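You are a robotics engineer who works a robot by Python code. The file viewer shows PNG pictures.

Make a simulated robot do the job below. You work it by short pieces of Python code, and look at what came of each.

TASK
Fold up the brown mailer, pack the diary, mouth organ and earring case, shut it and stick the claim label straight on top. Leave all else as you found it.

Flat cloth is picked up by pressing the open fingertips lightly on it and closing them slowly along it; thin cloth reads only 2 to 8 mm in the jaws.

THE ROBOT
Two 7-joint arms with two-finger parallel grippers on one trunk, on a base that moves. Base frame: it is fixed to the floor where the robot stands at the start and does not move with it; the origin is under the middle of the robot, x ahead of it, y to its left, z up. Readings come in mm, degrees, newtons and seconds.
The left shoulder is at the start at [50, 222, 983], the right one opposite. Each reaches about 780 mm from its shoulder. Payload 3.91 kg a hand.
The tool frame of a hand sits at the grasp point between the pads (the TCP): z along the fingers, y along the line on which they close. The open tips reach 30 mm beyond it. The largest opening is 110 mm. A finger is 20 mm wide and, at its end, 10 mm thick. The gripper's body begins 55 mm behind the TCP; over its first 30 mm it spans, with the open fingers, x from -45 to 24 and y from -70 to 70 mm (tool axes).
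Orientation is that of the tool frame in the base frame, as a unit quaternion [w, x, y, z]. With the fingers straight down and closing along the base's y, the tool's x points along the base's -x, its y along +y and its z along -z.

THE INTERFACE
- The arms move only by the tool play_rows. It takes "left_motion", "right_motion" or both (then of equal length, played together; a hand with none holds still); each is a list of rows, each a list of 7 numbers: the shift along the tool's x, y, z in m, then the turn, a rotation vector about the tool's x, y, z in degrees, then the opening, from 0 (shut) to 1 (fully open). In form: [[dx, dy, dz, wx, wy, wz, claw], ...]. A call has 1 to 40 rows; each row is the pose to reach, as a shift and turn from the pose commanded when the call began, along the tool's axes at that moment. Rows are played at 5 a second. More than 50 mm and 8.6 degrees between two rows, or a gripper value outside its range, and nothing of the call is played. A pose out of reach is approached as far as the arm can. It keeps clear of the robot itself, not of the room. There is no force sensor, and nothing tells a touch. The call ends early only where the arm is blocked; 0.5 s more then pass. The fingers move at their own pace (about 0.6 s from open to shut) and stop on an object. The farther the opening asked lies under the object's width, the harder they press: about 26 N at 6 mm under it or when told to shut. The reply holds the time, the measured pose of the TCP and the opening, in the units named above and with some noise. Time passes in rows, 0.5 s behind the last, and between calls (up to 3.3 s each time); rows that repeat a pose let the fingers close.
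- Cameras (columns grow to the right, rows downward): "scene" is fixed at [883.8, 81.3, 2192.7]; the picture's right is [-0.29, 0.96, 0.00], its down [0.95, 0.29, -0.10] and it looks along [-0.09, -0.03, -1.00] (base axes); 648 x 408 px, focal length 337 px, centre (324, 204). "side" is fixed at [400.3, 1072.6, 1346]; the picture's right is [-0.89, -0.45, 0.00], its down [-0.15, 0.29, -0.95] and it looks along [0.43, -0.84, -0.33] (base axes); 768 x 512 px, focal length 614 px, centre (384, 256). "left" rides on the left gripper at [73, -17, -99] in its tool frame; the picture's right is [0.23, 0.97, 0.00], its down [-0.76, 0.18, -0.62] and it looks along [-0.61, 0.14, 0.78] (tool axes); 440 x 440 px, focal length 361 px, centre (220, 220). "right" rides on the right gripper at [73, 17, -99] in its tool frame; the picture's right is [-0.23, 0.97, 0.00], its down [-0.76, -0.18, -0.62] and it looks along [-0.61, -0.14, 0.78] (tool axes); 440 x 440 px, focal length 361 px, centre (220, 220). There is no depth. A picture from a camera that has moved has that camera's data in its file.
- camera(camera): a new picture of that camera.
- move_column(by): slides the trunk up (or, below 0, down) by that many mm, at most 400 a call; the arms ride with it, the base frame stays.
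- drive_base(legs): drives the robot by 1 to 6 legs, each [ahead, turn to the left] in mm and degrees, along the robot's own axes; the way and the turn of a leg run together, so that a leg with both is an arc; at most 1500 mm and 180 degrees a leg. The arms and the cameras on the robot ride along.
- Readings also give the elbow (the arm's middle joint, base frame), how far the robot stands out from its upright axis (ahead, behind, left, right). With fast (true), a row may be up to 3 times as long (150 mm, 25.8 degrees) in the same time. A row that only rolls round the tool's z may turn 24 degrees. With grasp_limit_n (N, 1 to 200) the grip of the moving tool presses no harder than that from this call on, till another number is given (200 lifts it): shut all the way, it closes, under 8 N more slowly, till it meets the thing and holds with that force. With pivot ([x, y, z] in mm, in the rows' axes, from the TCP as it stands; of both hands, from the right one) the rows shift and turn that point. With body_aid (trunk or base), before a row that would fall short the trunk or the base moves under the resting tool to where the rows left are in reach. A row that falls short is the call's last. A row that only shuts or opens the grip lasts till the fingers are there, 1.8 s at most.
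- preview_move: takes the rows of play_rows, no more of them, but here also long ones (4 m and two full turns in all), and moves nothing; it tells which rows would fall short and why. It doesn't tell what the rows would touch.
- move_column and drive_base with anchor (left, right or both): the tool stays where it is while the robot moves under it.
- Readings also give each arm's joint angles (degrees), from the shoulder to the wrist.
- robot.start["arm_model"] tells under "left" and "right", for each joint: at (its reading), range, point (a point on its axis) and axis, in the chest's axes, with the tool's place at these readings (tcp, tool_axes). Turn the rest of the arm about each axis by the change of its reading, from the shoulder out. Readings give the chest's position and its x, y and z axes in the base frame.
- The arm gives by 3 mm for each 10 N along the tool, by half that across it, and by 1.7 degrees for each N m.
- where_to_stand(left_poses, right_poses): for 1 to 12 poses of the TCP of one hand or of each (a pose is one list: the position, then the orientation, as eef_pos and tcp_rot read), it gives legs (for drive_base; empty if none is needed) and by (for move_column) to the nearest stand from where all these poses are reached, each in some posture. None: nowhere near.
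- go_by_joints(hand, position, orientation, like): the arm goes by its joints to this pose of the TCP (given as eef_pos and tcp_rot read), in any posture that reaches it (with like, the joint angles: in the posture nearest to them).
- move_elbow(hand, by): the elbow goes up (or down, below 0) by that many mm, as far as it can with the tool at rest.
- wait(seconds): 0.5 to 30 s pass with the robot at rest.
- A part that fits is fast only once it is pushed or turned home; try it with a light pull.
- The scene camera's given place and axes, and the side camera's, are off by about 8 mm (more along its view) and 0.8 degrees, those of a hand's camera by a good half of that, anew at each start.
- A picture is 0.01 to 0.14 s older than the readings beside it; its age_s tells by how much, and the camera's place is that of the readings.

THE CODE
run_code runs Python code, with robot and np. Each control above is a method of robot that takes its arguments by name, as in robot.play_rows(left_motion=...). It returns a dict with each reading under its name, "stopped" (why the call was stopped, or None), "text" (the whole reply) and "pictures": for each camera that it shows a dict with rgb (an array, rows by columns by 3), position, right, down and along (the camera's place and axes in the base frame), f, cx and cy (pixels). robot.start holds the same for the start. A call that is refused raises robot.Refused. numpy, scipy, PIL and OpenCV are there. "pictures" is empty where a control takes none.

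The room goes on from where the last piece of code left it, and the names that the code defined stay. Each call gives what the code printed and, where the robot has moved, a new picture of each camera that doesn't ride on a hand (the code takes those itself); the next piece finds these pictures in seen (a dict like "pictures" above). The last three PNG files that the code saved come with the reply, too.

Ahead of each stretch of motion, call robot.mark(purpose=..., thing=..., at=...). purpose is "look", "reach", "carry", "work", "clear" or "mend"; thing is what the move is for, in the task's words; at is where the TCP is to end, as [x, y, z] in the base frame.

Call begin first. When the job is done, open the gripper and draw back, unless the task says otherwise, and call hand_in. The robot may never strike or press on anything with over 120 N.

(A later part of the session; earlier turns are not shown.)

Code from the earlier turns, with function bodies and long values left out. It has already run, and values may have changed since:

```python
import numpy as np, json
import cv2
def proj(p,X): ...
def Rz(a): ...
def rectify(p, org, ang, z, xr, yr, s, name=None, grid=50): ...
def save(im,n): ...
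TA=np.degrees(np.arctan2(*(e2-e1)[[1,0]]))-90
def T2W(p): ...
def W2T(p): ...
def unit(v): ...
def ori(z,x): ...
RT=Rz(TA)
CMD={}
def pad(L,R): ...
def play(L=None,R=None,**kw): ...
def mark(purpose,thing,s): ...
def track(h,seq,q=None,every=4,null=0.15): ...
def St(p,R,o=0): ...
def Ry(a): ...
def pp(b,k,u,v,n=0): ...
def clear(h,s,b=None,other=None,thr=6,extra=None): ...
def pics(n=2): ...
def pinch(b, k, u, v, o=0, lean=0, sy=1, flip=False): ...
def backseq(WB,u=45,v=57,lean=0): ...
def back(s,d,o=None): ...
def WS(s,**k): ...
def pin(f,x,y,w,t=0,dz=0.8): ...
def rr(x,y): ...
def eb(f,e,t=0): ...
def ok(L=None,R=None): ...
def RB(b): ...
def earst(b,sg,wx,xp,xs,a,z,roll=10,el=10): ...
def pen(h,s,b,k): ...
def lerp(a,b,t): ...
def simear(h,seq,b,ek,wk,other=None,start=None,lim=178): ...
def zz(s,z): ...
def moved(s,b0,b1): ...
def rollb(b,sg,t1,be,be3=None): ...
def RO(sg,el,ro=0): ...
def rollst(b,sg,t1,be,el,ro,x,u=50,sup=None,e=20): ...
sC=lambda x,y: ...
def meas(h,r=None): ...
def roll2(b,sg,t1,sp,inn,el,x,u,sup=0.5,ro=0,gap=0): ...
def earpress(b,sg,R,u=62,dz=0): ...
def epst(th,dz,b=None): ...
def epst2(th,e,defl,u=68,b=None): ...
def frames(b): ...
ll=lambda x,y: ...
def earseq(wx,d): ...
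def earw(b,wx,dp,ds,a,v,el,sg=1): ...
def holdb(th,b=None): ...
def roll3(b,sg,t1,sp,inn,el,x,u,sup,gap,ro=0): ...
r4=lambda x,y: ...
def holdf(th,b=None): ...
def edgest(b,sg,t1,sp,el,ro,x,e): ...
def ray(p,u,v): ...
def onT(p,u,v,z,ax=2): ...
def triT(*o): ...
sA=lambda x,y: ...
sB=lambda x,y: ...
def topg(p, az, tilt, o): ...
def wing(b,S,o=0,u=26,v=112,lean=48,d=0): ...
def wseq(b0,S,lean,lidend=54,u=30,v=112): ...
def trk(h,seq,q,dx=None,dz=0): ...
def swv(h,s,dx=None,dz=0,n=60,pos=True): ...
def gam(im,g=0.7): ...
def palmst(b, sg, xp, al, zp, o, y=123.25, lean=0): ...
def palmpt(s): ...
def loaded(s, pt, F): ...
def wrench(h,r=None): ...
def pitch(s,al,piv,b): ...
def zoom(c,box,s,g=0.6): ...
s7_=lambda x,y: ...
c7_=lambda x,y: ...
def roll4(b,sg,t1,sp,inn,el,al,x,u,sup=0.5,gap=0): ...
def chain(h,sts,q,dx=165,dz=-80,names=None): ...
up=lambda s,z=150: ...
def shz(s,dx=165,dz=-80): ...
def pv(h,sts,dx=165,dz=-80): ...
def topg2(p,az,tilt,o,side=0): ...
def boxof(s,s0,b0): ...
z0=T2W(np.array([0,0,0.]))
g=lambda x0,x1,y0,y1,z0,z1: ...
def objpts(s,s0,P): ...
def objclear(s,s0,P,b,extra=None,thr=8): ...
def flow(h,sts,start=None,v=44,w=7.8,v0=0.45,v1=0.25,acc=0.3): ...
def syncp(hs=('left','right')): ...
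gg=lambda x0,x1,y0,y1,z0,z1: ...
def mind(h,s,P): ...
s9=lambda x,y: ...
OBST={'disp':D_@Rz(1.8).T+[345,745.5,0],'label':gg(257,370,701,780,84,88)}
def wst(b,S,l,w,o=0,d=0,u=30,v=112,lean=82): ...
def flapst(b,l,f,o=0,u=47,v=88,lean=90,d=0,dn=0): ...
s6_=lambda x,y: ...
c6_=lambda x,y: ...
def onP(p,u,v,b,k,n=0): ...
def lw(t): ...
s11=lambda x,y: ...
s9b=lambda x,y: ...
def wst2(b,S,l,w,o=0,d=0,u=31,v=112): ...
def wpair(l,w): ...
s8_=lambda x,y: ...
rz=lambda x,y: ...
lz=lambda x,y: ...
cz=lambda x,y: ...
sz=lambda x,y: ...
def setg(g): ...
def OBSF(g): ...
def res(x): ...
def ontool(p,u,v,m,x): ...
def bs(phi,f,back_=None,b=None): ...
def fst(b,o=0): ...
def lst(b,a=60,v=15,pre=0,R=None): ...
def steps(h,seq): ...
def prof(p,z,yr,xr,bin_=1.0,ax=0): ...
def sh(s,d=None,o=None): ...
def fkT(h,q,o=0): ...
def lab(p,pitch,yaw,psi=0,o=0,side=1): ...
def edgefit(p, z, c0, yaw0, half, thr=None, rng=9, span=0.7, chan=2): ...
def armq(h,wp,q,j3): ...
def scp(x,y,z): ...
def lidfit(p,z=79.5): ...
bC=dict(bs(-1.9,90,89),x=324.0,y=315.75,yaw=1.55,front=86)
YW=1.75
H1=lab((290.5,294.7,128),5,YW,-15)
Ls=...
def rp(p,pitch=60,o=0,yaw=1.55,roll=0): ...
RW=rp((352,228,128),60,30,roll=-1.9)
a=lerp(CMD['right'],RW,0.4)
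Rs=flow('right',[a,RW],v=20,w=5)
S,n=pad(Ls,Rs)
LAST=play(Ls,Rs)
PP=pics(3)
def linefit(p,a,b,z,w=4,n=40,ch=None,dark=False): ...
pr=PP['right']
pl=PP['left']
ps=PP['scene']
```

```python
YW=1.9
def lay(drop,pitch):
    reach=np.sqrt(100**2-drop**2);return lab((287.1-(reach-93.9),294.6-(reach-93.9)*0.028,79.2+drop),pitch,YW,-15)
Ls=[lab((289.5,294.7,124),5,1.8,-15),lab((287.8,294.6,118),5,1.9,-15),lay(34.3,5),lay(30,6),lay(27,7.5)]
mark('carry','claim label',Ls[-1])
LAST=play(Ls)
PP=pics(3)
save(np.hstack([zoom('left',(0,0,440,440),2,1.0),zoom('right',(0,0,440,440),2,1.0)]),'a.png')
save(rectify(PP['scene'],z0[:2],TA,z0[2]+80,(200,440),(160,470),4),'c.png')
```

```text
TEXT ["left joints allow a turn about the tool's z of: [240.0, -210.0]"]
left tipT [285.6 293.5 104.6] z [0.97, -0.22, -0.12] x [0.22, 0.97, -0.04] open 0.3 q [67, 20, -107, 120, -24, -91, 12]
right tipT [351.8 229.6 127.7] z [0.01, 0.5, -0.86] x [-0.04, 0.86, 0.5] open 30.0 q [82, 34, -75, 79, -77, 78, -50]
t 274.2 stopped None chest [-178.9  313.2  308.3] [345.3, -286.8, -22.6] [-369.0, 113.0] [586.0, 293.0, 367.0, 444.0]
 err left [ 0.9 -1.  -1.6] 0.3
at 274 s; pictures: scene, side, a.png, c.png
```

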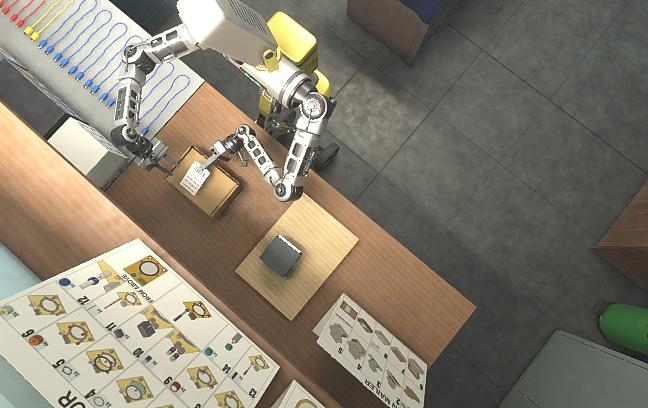

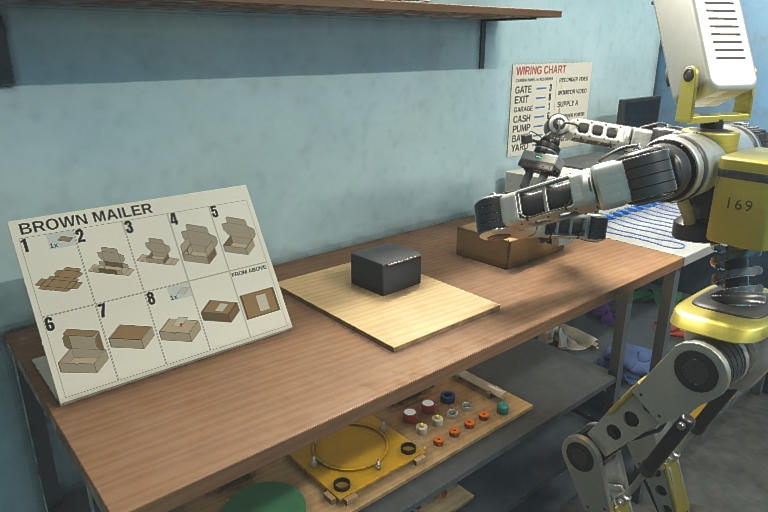

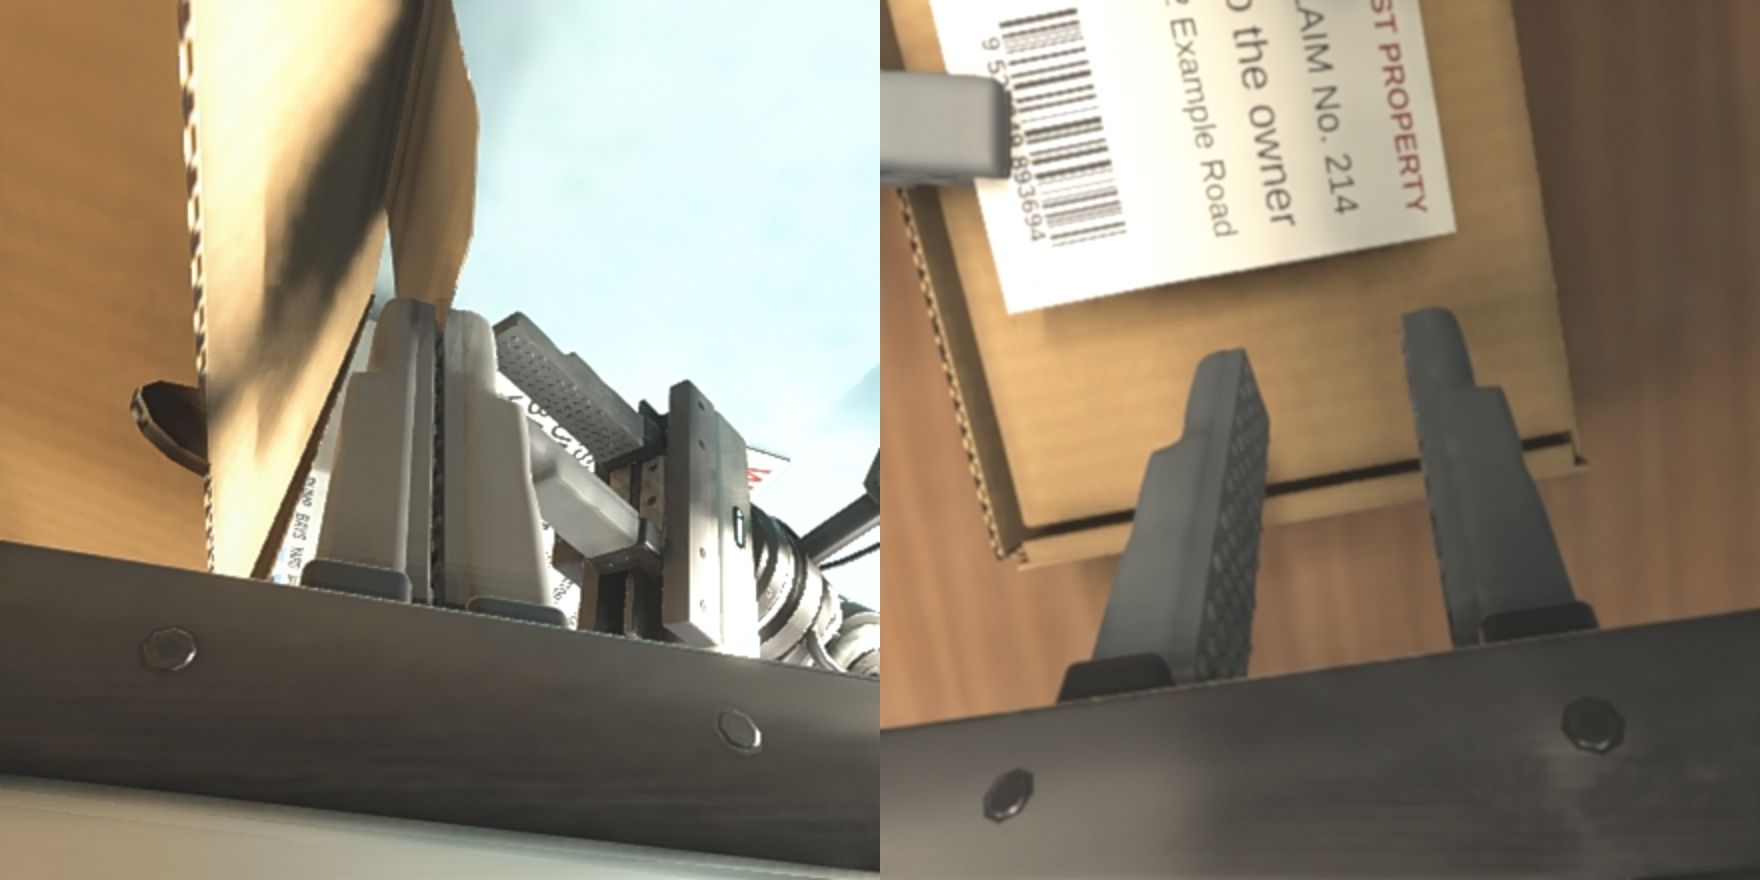

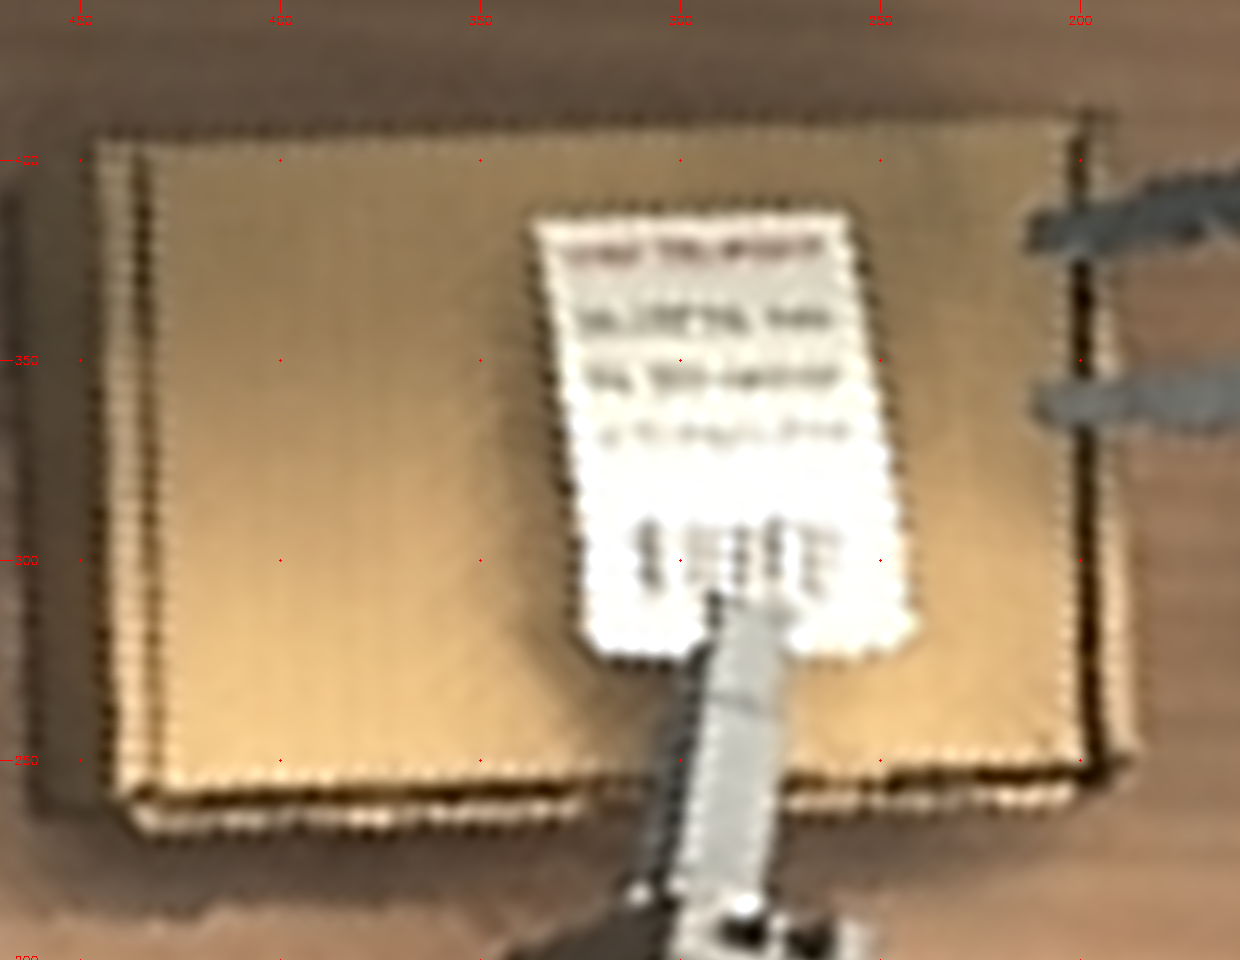

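```python
pr=PP['right']
print('far',linefit(pr,(271,8),(287,112),80.2))
Ls=[lay(24,9),lay(20,11.5),lay(16,14),lay(12.5,16),lay(10.5,17),lay(10,17)]
RH=rp((351,303,93),60,30,roll=-1.9)
Rs=[lerp(CMD['right'],RH,t) for t in (0.06,0.2,0.45,0.72,0.92,1)]
for s,t in zip(Rs,(0.02,0.08,0.25,0.55,0.85,1)): s['p'][2]=128-35*t
print(ok(Ls,Rs))
for l,r in zip(Ls,Rs): print(clear('left',l,bC,r,thr=6),'|',clear('right',r,bC,thr=6))
mark('carry','claim label',Ls[-1])
LAST=play(Ls,Rs)
PP=pics(3)
save(np.hstack([zoom('left',(0,0,440,440),2,1.0),zoom('right',(0,0,440,440),2,1.0)]),'a.png')
save(rectify(PP['scene'],z0[:2],TA,z0[2]+80,(200,440),(160,470),4),'c.png')
```

```text
far (array([384.4, 283.9,  80.2]), np.float64(1.41), np.float64(0.04))
preview 6 rows: every row is in reach
True
 | 
 | 
 | 
 | 
tip-/lid:5 | 
tip-/lid:4 | 
TEXT ["left joints allow a turn about the tool's z of: [240.0, -210.0]", "right joints allow a turn about the tool's z of: [220.0, -120.0]"]
left tipT [281.4 294.4  88.8] z [0.93, -0.23, -0.28] x [0.21, 0.97, -0.08] open 0.3 q [67, 21, -104, 121, -13, -89, 11]
right tipT [350.4 305.1  94. ] z [0.01, 0.5, -0.86] x [-0.04, 0.86, 0.5] open 30.0 q [79, 24, -78, 75, -82, 72, -45]
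t 275.8 stopped None chest [-179.   313.3  308.5] [345.3, -286.7, -22.6] [-369.0, 113.0] [585.0, 293.0, 370.0, 395.0]
 err left [-0.1 -0.  -0.4] 0.2
 err right [-0.6  2.1  1. ] 0.3
at 276 s; pictures: scene, side, a.png, c.png
```

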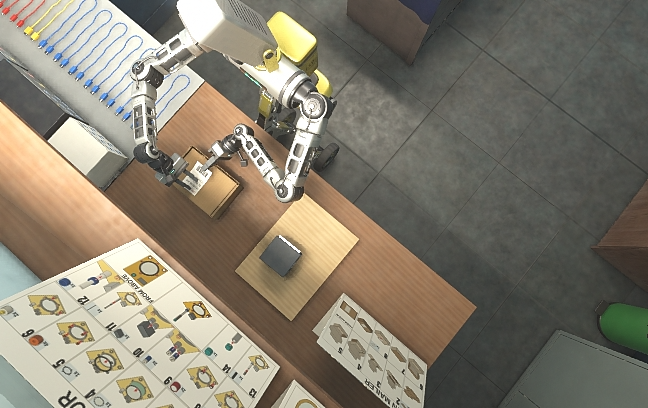

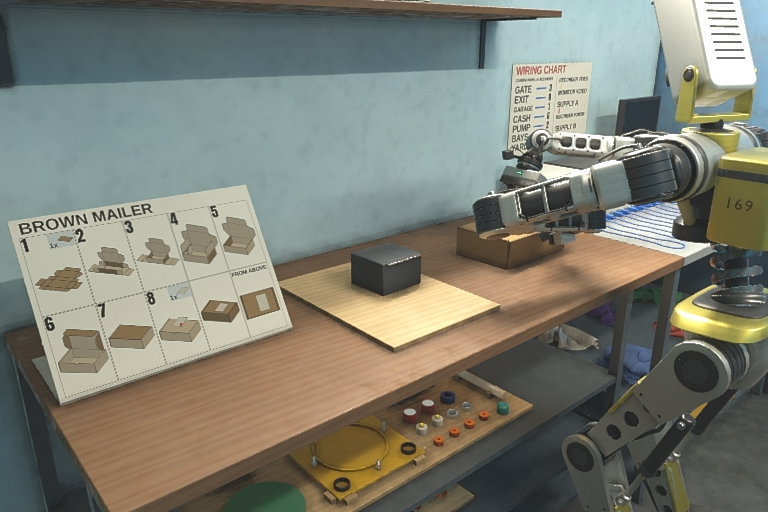

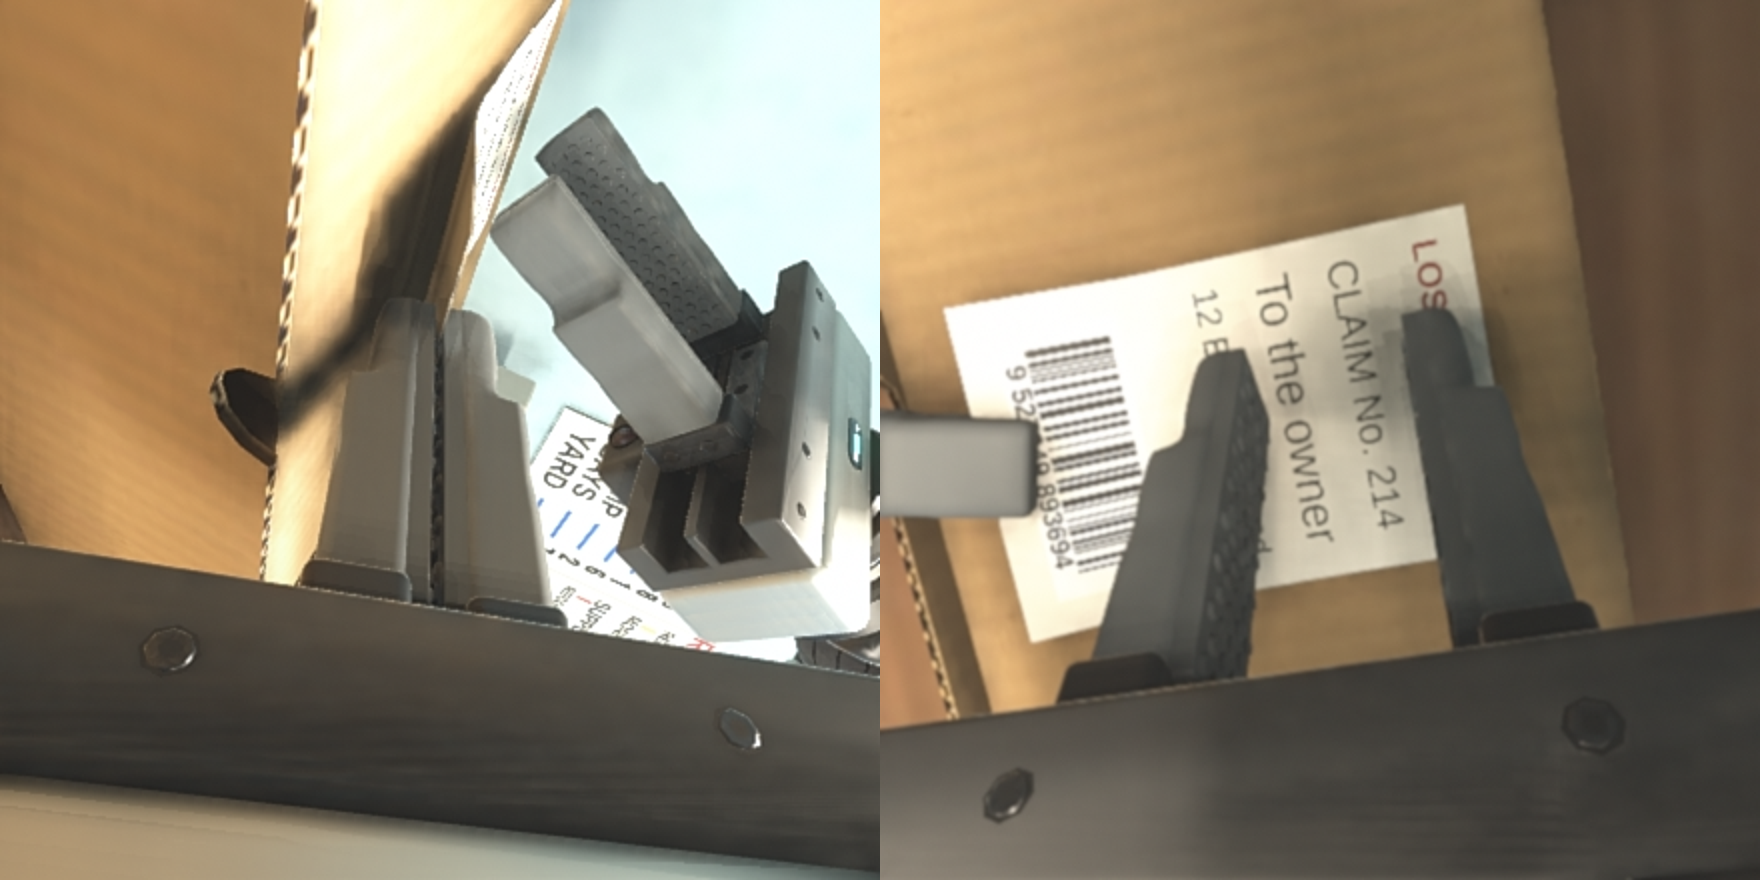

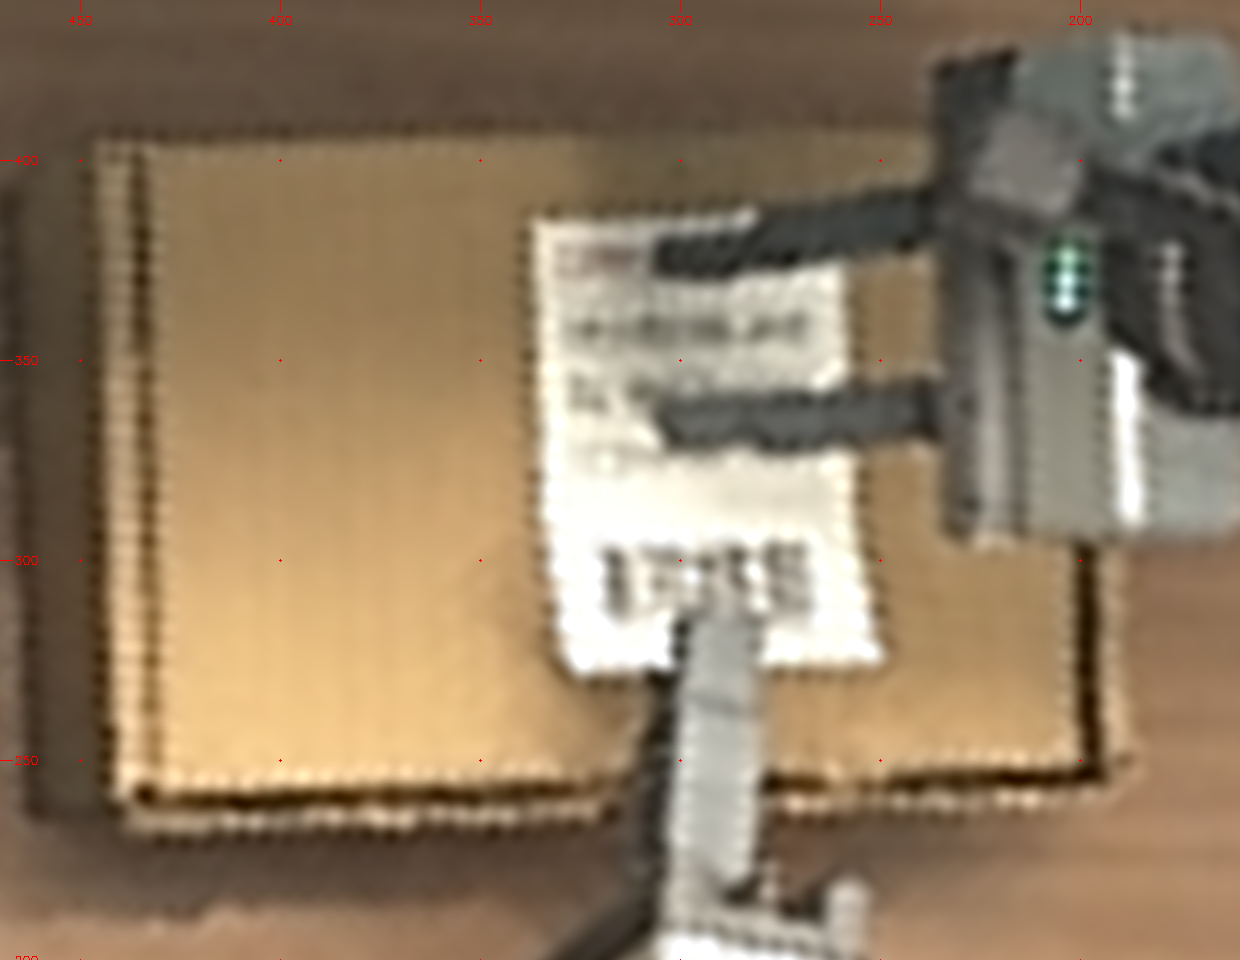

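```python
pr=PP['right']
print('far',linefit(pr,(293,108),(297,135),80.2),linefit(pr,(293,108),(304,185),80.2,w=3))
print('back',linefit(pr,(332,8),(374,295),80.7,ch=(0.2,0.8,0)))
print('left',linefit(pr,(170,127),(288,103),79.3))
R0=CMD['right']
Rs=[sh(R0,(0,-1,-5)),sh(R0,(0,-1,-9)),sh(R0,(0,-1,-12)),sh(R0,(0,-1,-13.5))]
mark('work','claim label',Rs[-1])
LAST=play(None,Rs);print(wrench('right'),wrench('left'),LAST['right_opening'])
PP=pics(3)
save(np.hstack([zoom('left',(0,0,440,440),2,1.0),zoom('right',(0,0,440,440),2,1.0)]),'a.png')
save(zoom('left',(160,0,320,180),7,1.6),'b.png')
```

```text
far (array([384.6, 324.6,  80.2]), np.float64(1.57), np.float64(0.03)) (array([384.9, 314. ,  80.2]), np.float64(1.64), np.float64(0.03))
back (array([406.5, 307. ,  80.7]), np.float64(1.74), np.float64(0.1))
left (array([357.3, 332.1,  79.3]), np.float64(1.64), np.float64(0.03))
TEXT ["right joints allow a turn about the tool's z of: [220.0, -120.0]"]
left tipT [282.5 293.5  89.7] z [0.93, -0.22, -0.29] x [0.21, 0.97, -0.08] open 0.3 q [67, 21, -104, 121, -13, -89, 11]
right tipT [350.4 302.3  85.2] z [0.01, 0.51, -0.86] x [-0.04, 0.86, 0.51] open 29.8 q [78, 24, -78, 75, -82, 71, -46]
t 276.9 stopped None chest [-179.3  313.   308.6] [345.3, -286.8, -22.6] [-369.0, 113.0] [585.0, 293.0, 369.0, 397.0]
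 err right [-0.6  0.3  5.7] 0.5
(array([  3.,  -9., -23.]), array([-0.3, -0.1,  0. ])) (array([-4.,  6., -5.]), array([-0. , -0.2, -0.1])) 29.8
at 277 s; pictures: scene, side, a.png, b.png
```

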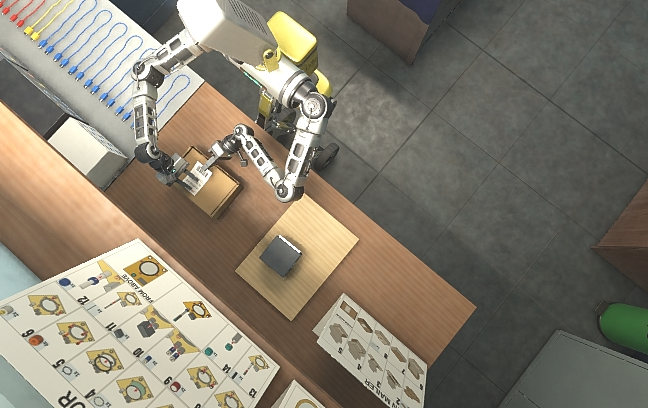

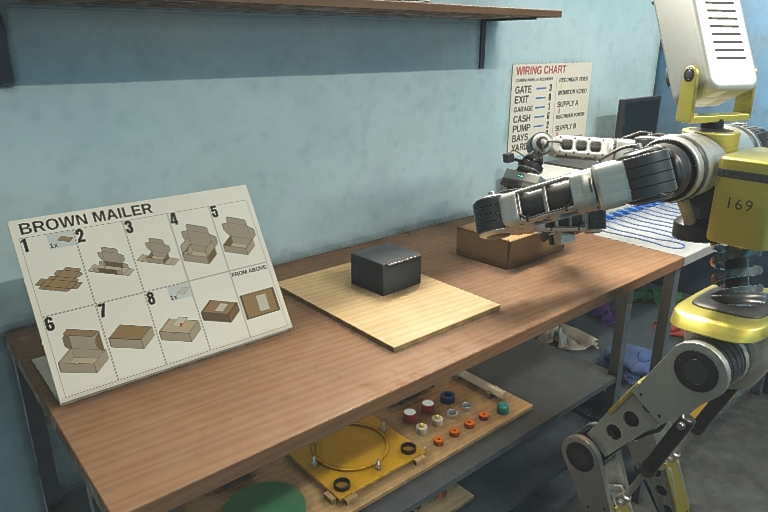

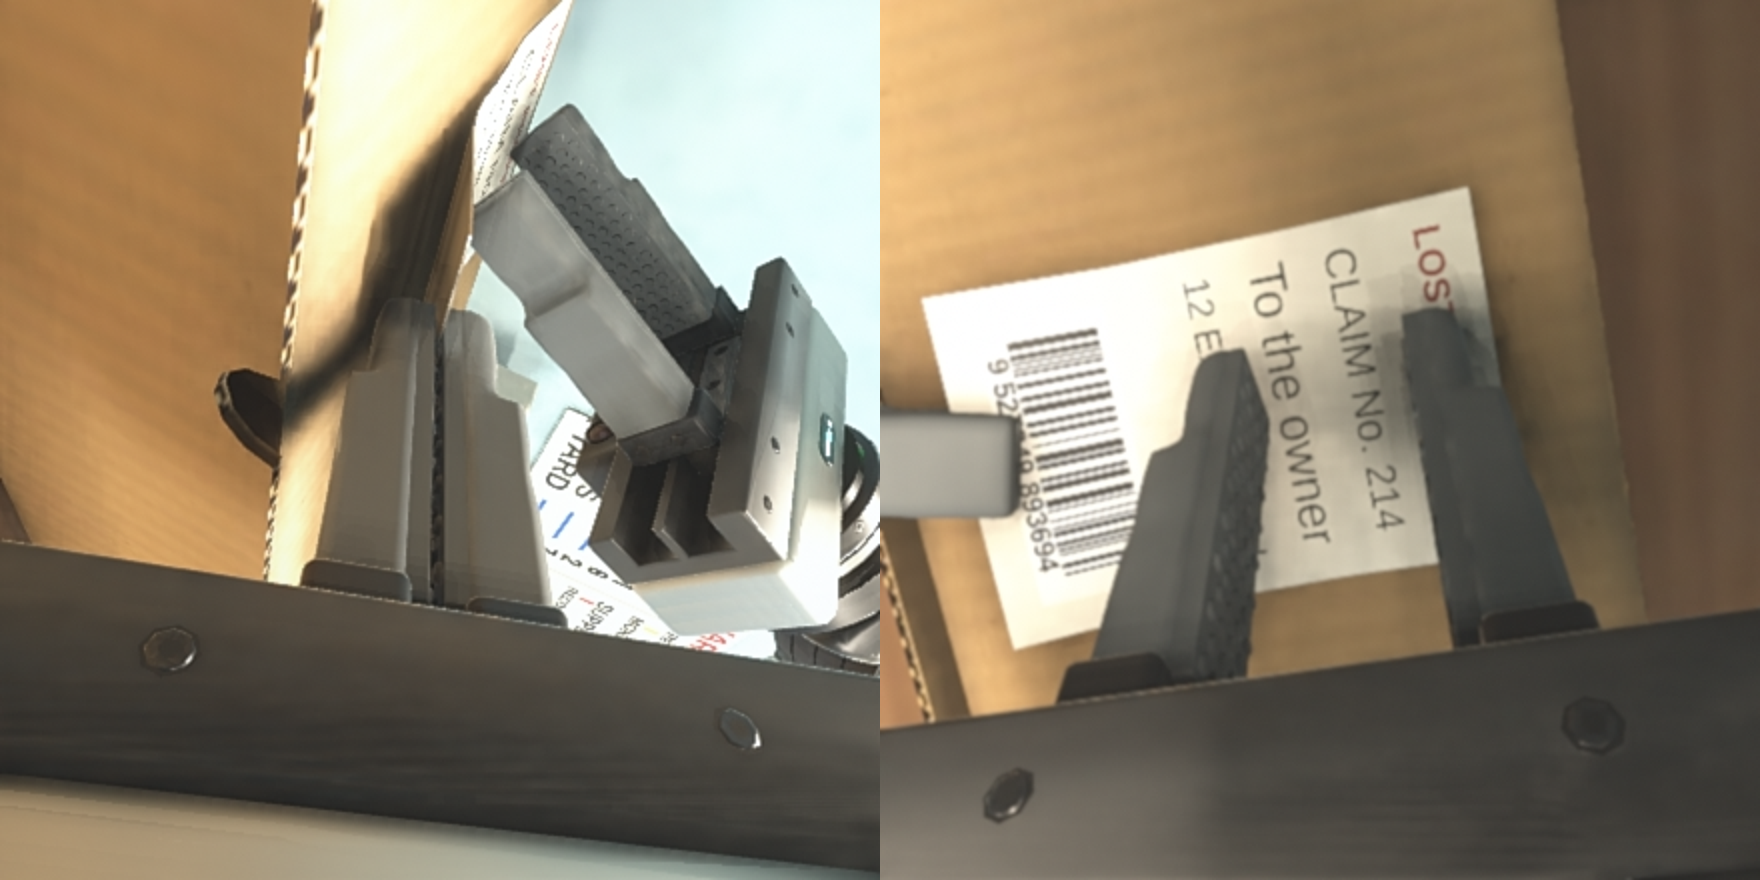

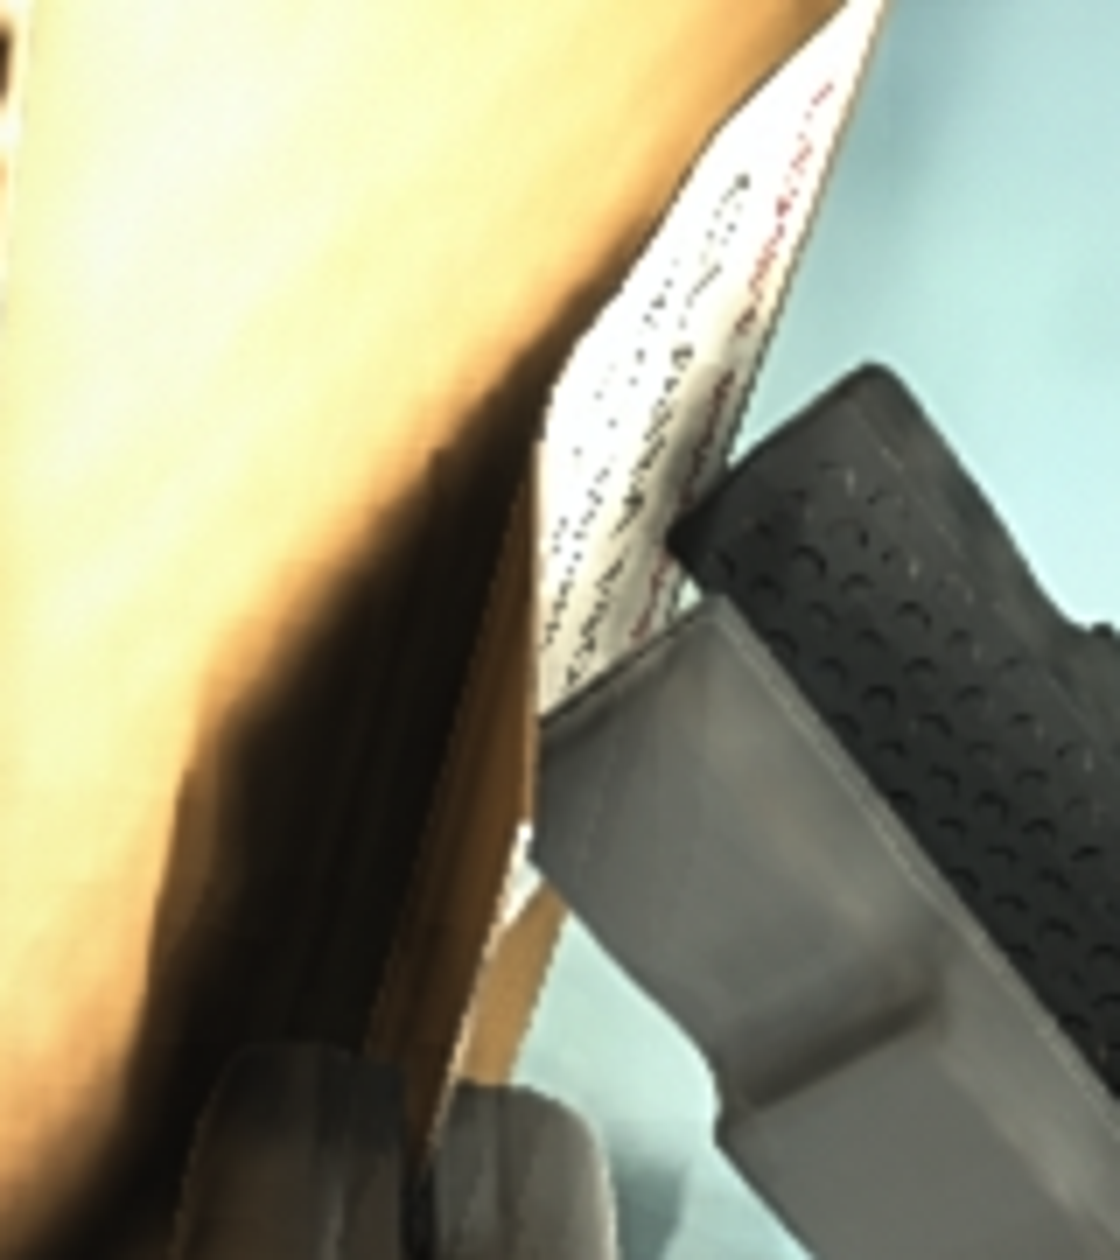

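```python
pl=PP['left']
def onY(p,u,v,y0=333.5):
    o,d=ray(p,u,v);o=W2T(o);d=RT.T@d;n=np.array([-np.sin(np.radians(1.64)),np.cos(np.radians(1.64)),0]);P0=np.array([357,y0,0]);return o+d*((P0-o)@n)/(d@n)
for u,v in ((850,0),(780,68),(715,135),(660,225),(620,290),(560,360),(540,440),(535,600),(532,820)):
    X=onY(pl,160+u/7,v/7);print(X.round(1),round(X[2]-(80.8-(407.3-X[0])*0.0333),1))
```

```text
[370.5 333.9  80. ] 0.4
[355.7 333.5  78.9] -0.2
[342.7 333.1  78.1] -0.5
[328.7 332.7  78.7] 0.5
[319.5 332.4  79.1] 1.3
[309.7 332.1  78.8] 1.2
[301.3 331.9  80.5] 3.2
[287.5 331.5  85. ] 8.2
[271.4 331.   90.5] 14.2
at 277 s; pictures: none, as the robot has not moved
```

```python
l0=CMD['left'];up_=l0['R'][:,1];ax=l0['R'][:,2]
def lo(d,o): return St(l0['p']+up_*o/2-ax*d,l0['R'],o)
Ls=[lo(0,4),lo(0,8),lo(4,8),lo(13,8),lo(26,8),lo(41,8),lo(52,8),lo(56,8)]
print(ok(Ls))
mark('clear','claim label',Ls[-1])
LAST=play(Ls);print(wrench('right'),LAST['left_opening'])
PP=pics(3)
save(np.hstack([zoom('left',(0,0,440,440),2,1.0),zoom('right',(0,0,440,440),2,1.0)]),'a.png')
save(zoom('left',(100,0,320,220),5,1.6),'b.png')
```

```text
preview 8 rows: every row is in reach
True
TEXT ["left joints allow a turn about the tool's z of: [190.0, -200.0]"]
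left tipT [229.9 307.3 108. ] z [0.93, -0.23, -0.28] x [0.21, 0.97, -0.08] open 8.3 q [66, 21, -105, 132, -15, -100, 10]
right tipT [350.4 302.   83.6] z [0.01, 0.51, -0.86] x [-0.04, 0.86, 0.51] open 29.9 q [78, 24, -78, 75, -82, 71, -46]
t 278.9 stopped None chest [-179.7  313.5  308.9] [345.3, -286.8, -22.6] [-369.0, 113.0] [585.0, 293.0, 377.0, 397.0]
 err left [-0.6  0.  -0.8] 0.2
(array([  3.,  -5., -16.]), array([-0.3, -0.1,  0. ])) 8.3
at 279 s; pictures: scene, side, a.png, b.png
```

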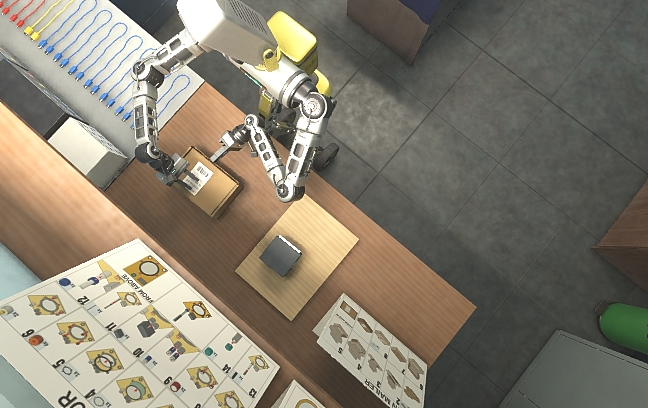

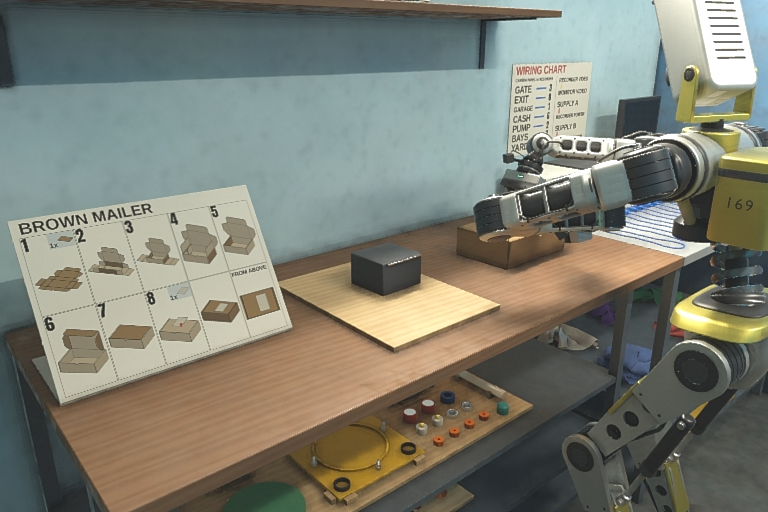

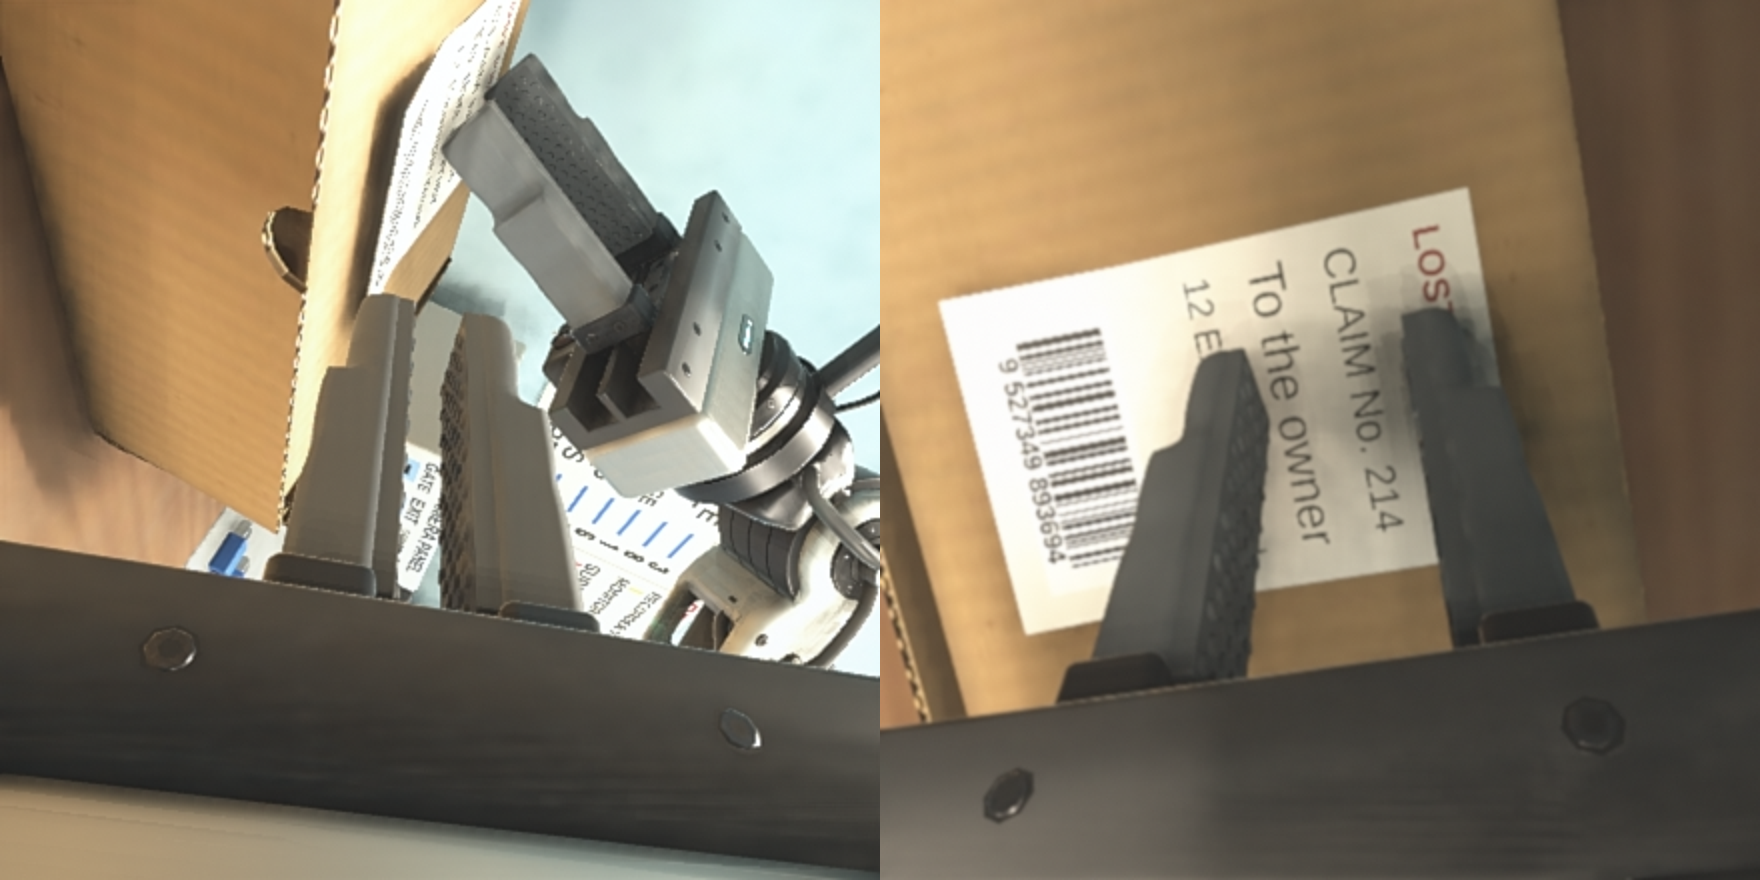

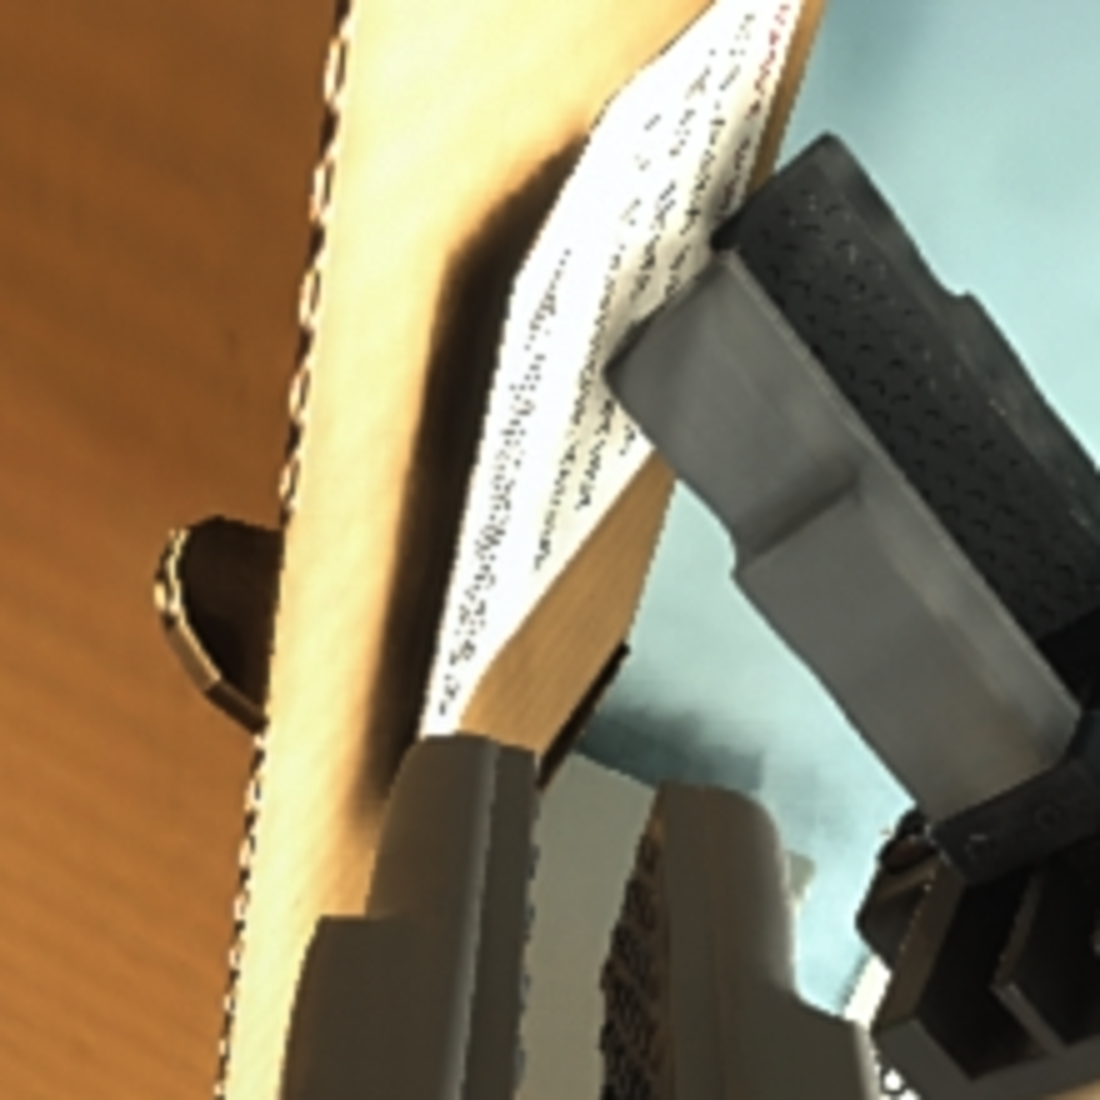

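```python
def profile(p,v0,v1,u0,u1,thr=215,step=4,y0=333.5):
    im=p['rgb'][...,2].astype(float);out=[]
    for v in range(v0,v1,step):
        row=im[v,u0:u1];i=np.where(row>thr)[0]
        if len(i)==0 or i[0]==0: continue
        i=i[0];lo_=row[max(0,i-3):i].min();mid=(lo_+row[i:i+3].max())/2
        j=i
        while j>0 and row[j-1]>mid: j-=1
        u=u0+j-1+(mid-row[j-1])/(row[j]-row[j-1])+0.5
        X=onY(p,u,v+0.5,y0);out.append((round(X[0],1),round(X[2]-(80.8-(407.3-X[0])*0.0333),1)))
    return [(float(a),float(b)) for a,b in out]
print(profile(PP['left'],0,56,185,260,step=2))
pr=PP['right'];print(onT(pr,(939-880)/2,299/2,84).round(1),onT(pr,(1026-880)/2,636/2,84).round(1),onT(pr,(1468-880)/2,186/2,80.2).round(1))
print(triT((pr,(939-880)/2,299/2),(PP['left'],100+515/5,275/5)))
```

```text
[(284.0, 4.0), (276.1, 5.4), (274.2, 5.7), (272.4, 6.0), (270.5, 6.3), (268.7, 6.6), (266.9, 6.9)]
[271.8 330.8  84. ] [273.3 255.7  84. ] [382.6 333.6  80.2]
(array([270. , 330.2,  81.9]), [1.1, 1.1])
at 279 s; pictures: none, as the robot has not moved
```

```python
def rz_(x,dz,y=302,o=30): return rp((x,y+(x-351)*0.028,84.2+(x-351)*0.0333+dz),60,o,roll=-1.9)
def dab(x0,x1,h=7,y0=302,y1=302,pre=4):
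    ym=(y0+y1)/2
    return [rz_(x0,1,y0),rz_(x0+(x1-x0)*0.15,h-1,y0+(y1-y0)*0.15),rz_((x0+x1)/2,h+1,ym),rz_(x0+(x1-x0)*0.92,h-1,y0+(y1-y0)*0.92),rz_(x1,1.5,y1),rz_(x1,-pre+1,y1),rz_(x1,-pre,y1),rz_(x1,-pre,y1)]
Rs=dab(351,326)+dab(326,300,9)
print(ok(None,Rs),clear('right',Rs[-1],None,CMD['left'],thr=10))
mark('work','claim label',Rs[-1])
LAST=play(None,Rs);print(wrench('right'))
PP=pics(3)
save(np.hstack([zoom('left',(0,0,440,440),2,1.0),zoom('right',(0,0,440,440),2,1.0)]),'a.png')
save(zoom('left',(100,0,320,220),5,1.6),'b.png')
```

```text
preview 16 rows: every row is in reach
True 
TEXT ["right joints allow a turn about the tool's z of: [210.0, -130.0]"]
left tipT [230.4 307.4 108. ] z [0.93, -0.23, -0.28] x [0.21, 0.97, -0.08] open 8.3 q [66, 21, -105, 132, -15, -100, 10]
right tipT [299.7 301.8  83. ] z [0.01, 0.51, -0.86] x [-0.04, 0.86, 0.51] open 29.9 q [77, 31, -79, 91, -85, 68, -36]
t 282.2 stopped None chest [-179.6  313.5  309. ] [345.3, -286.8, -22.6] [-369.0, 113.0] [534.0, 293.0, 377.0, 425.0]
 err right [-0.3  1.2  4.5] 0.6
(array([  1., -12., -20.]), array([-0.4, -0.1, -0.1]))
at 282 s; pictures: scene, side, a.png, b.png
```

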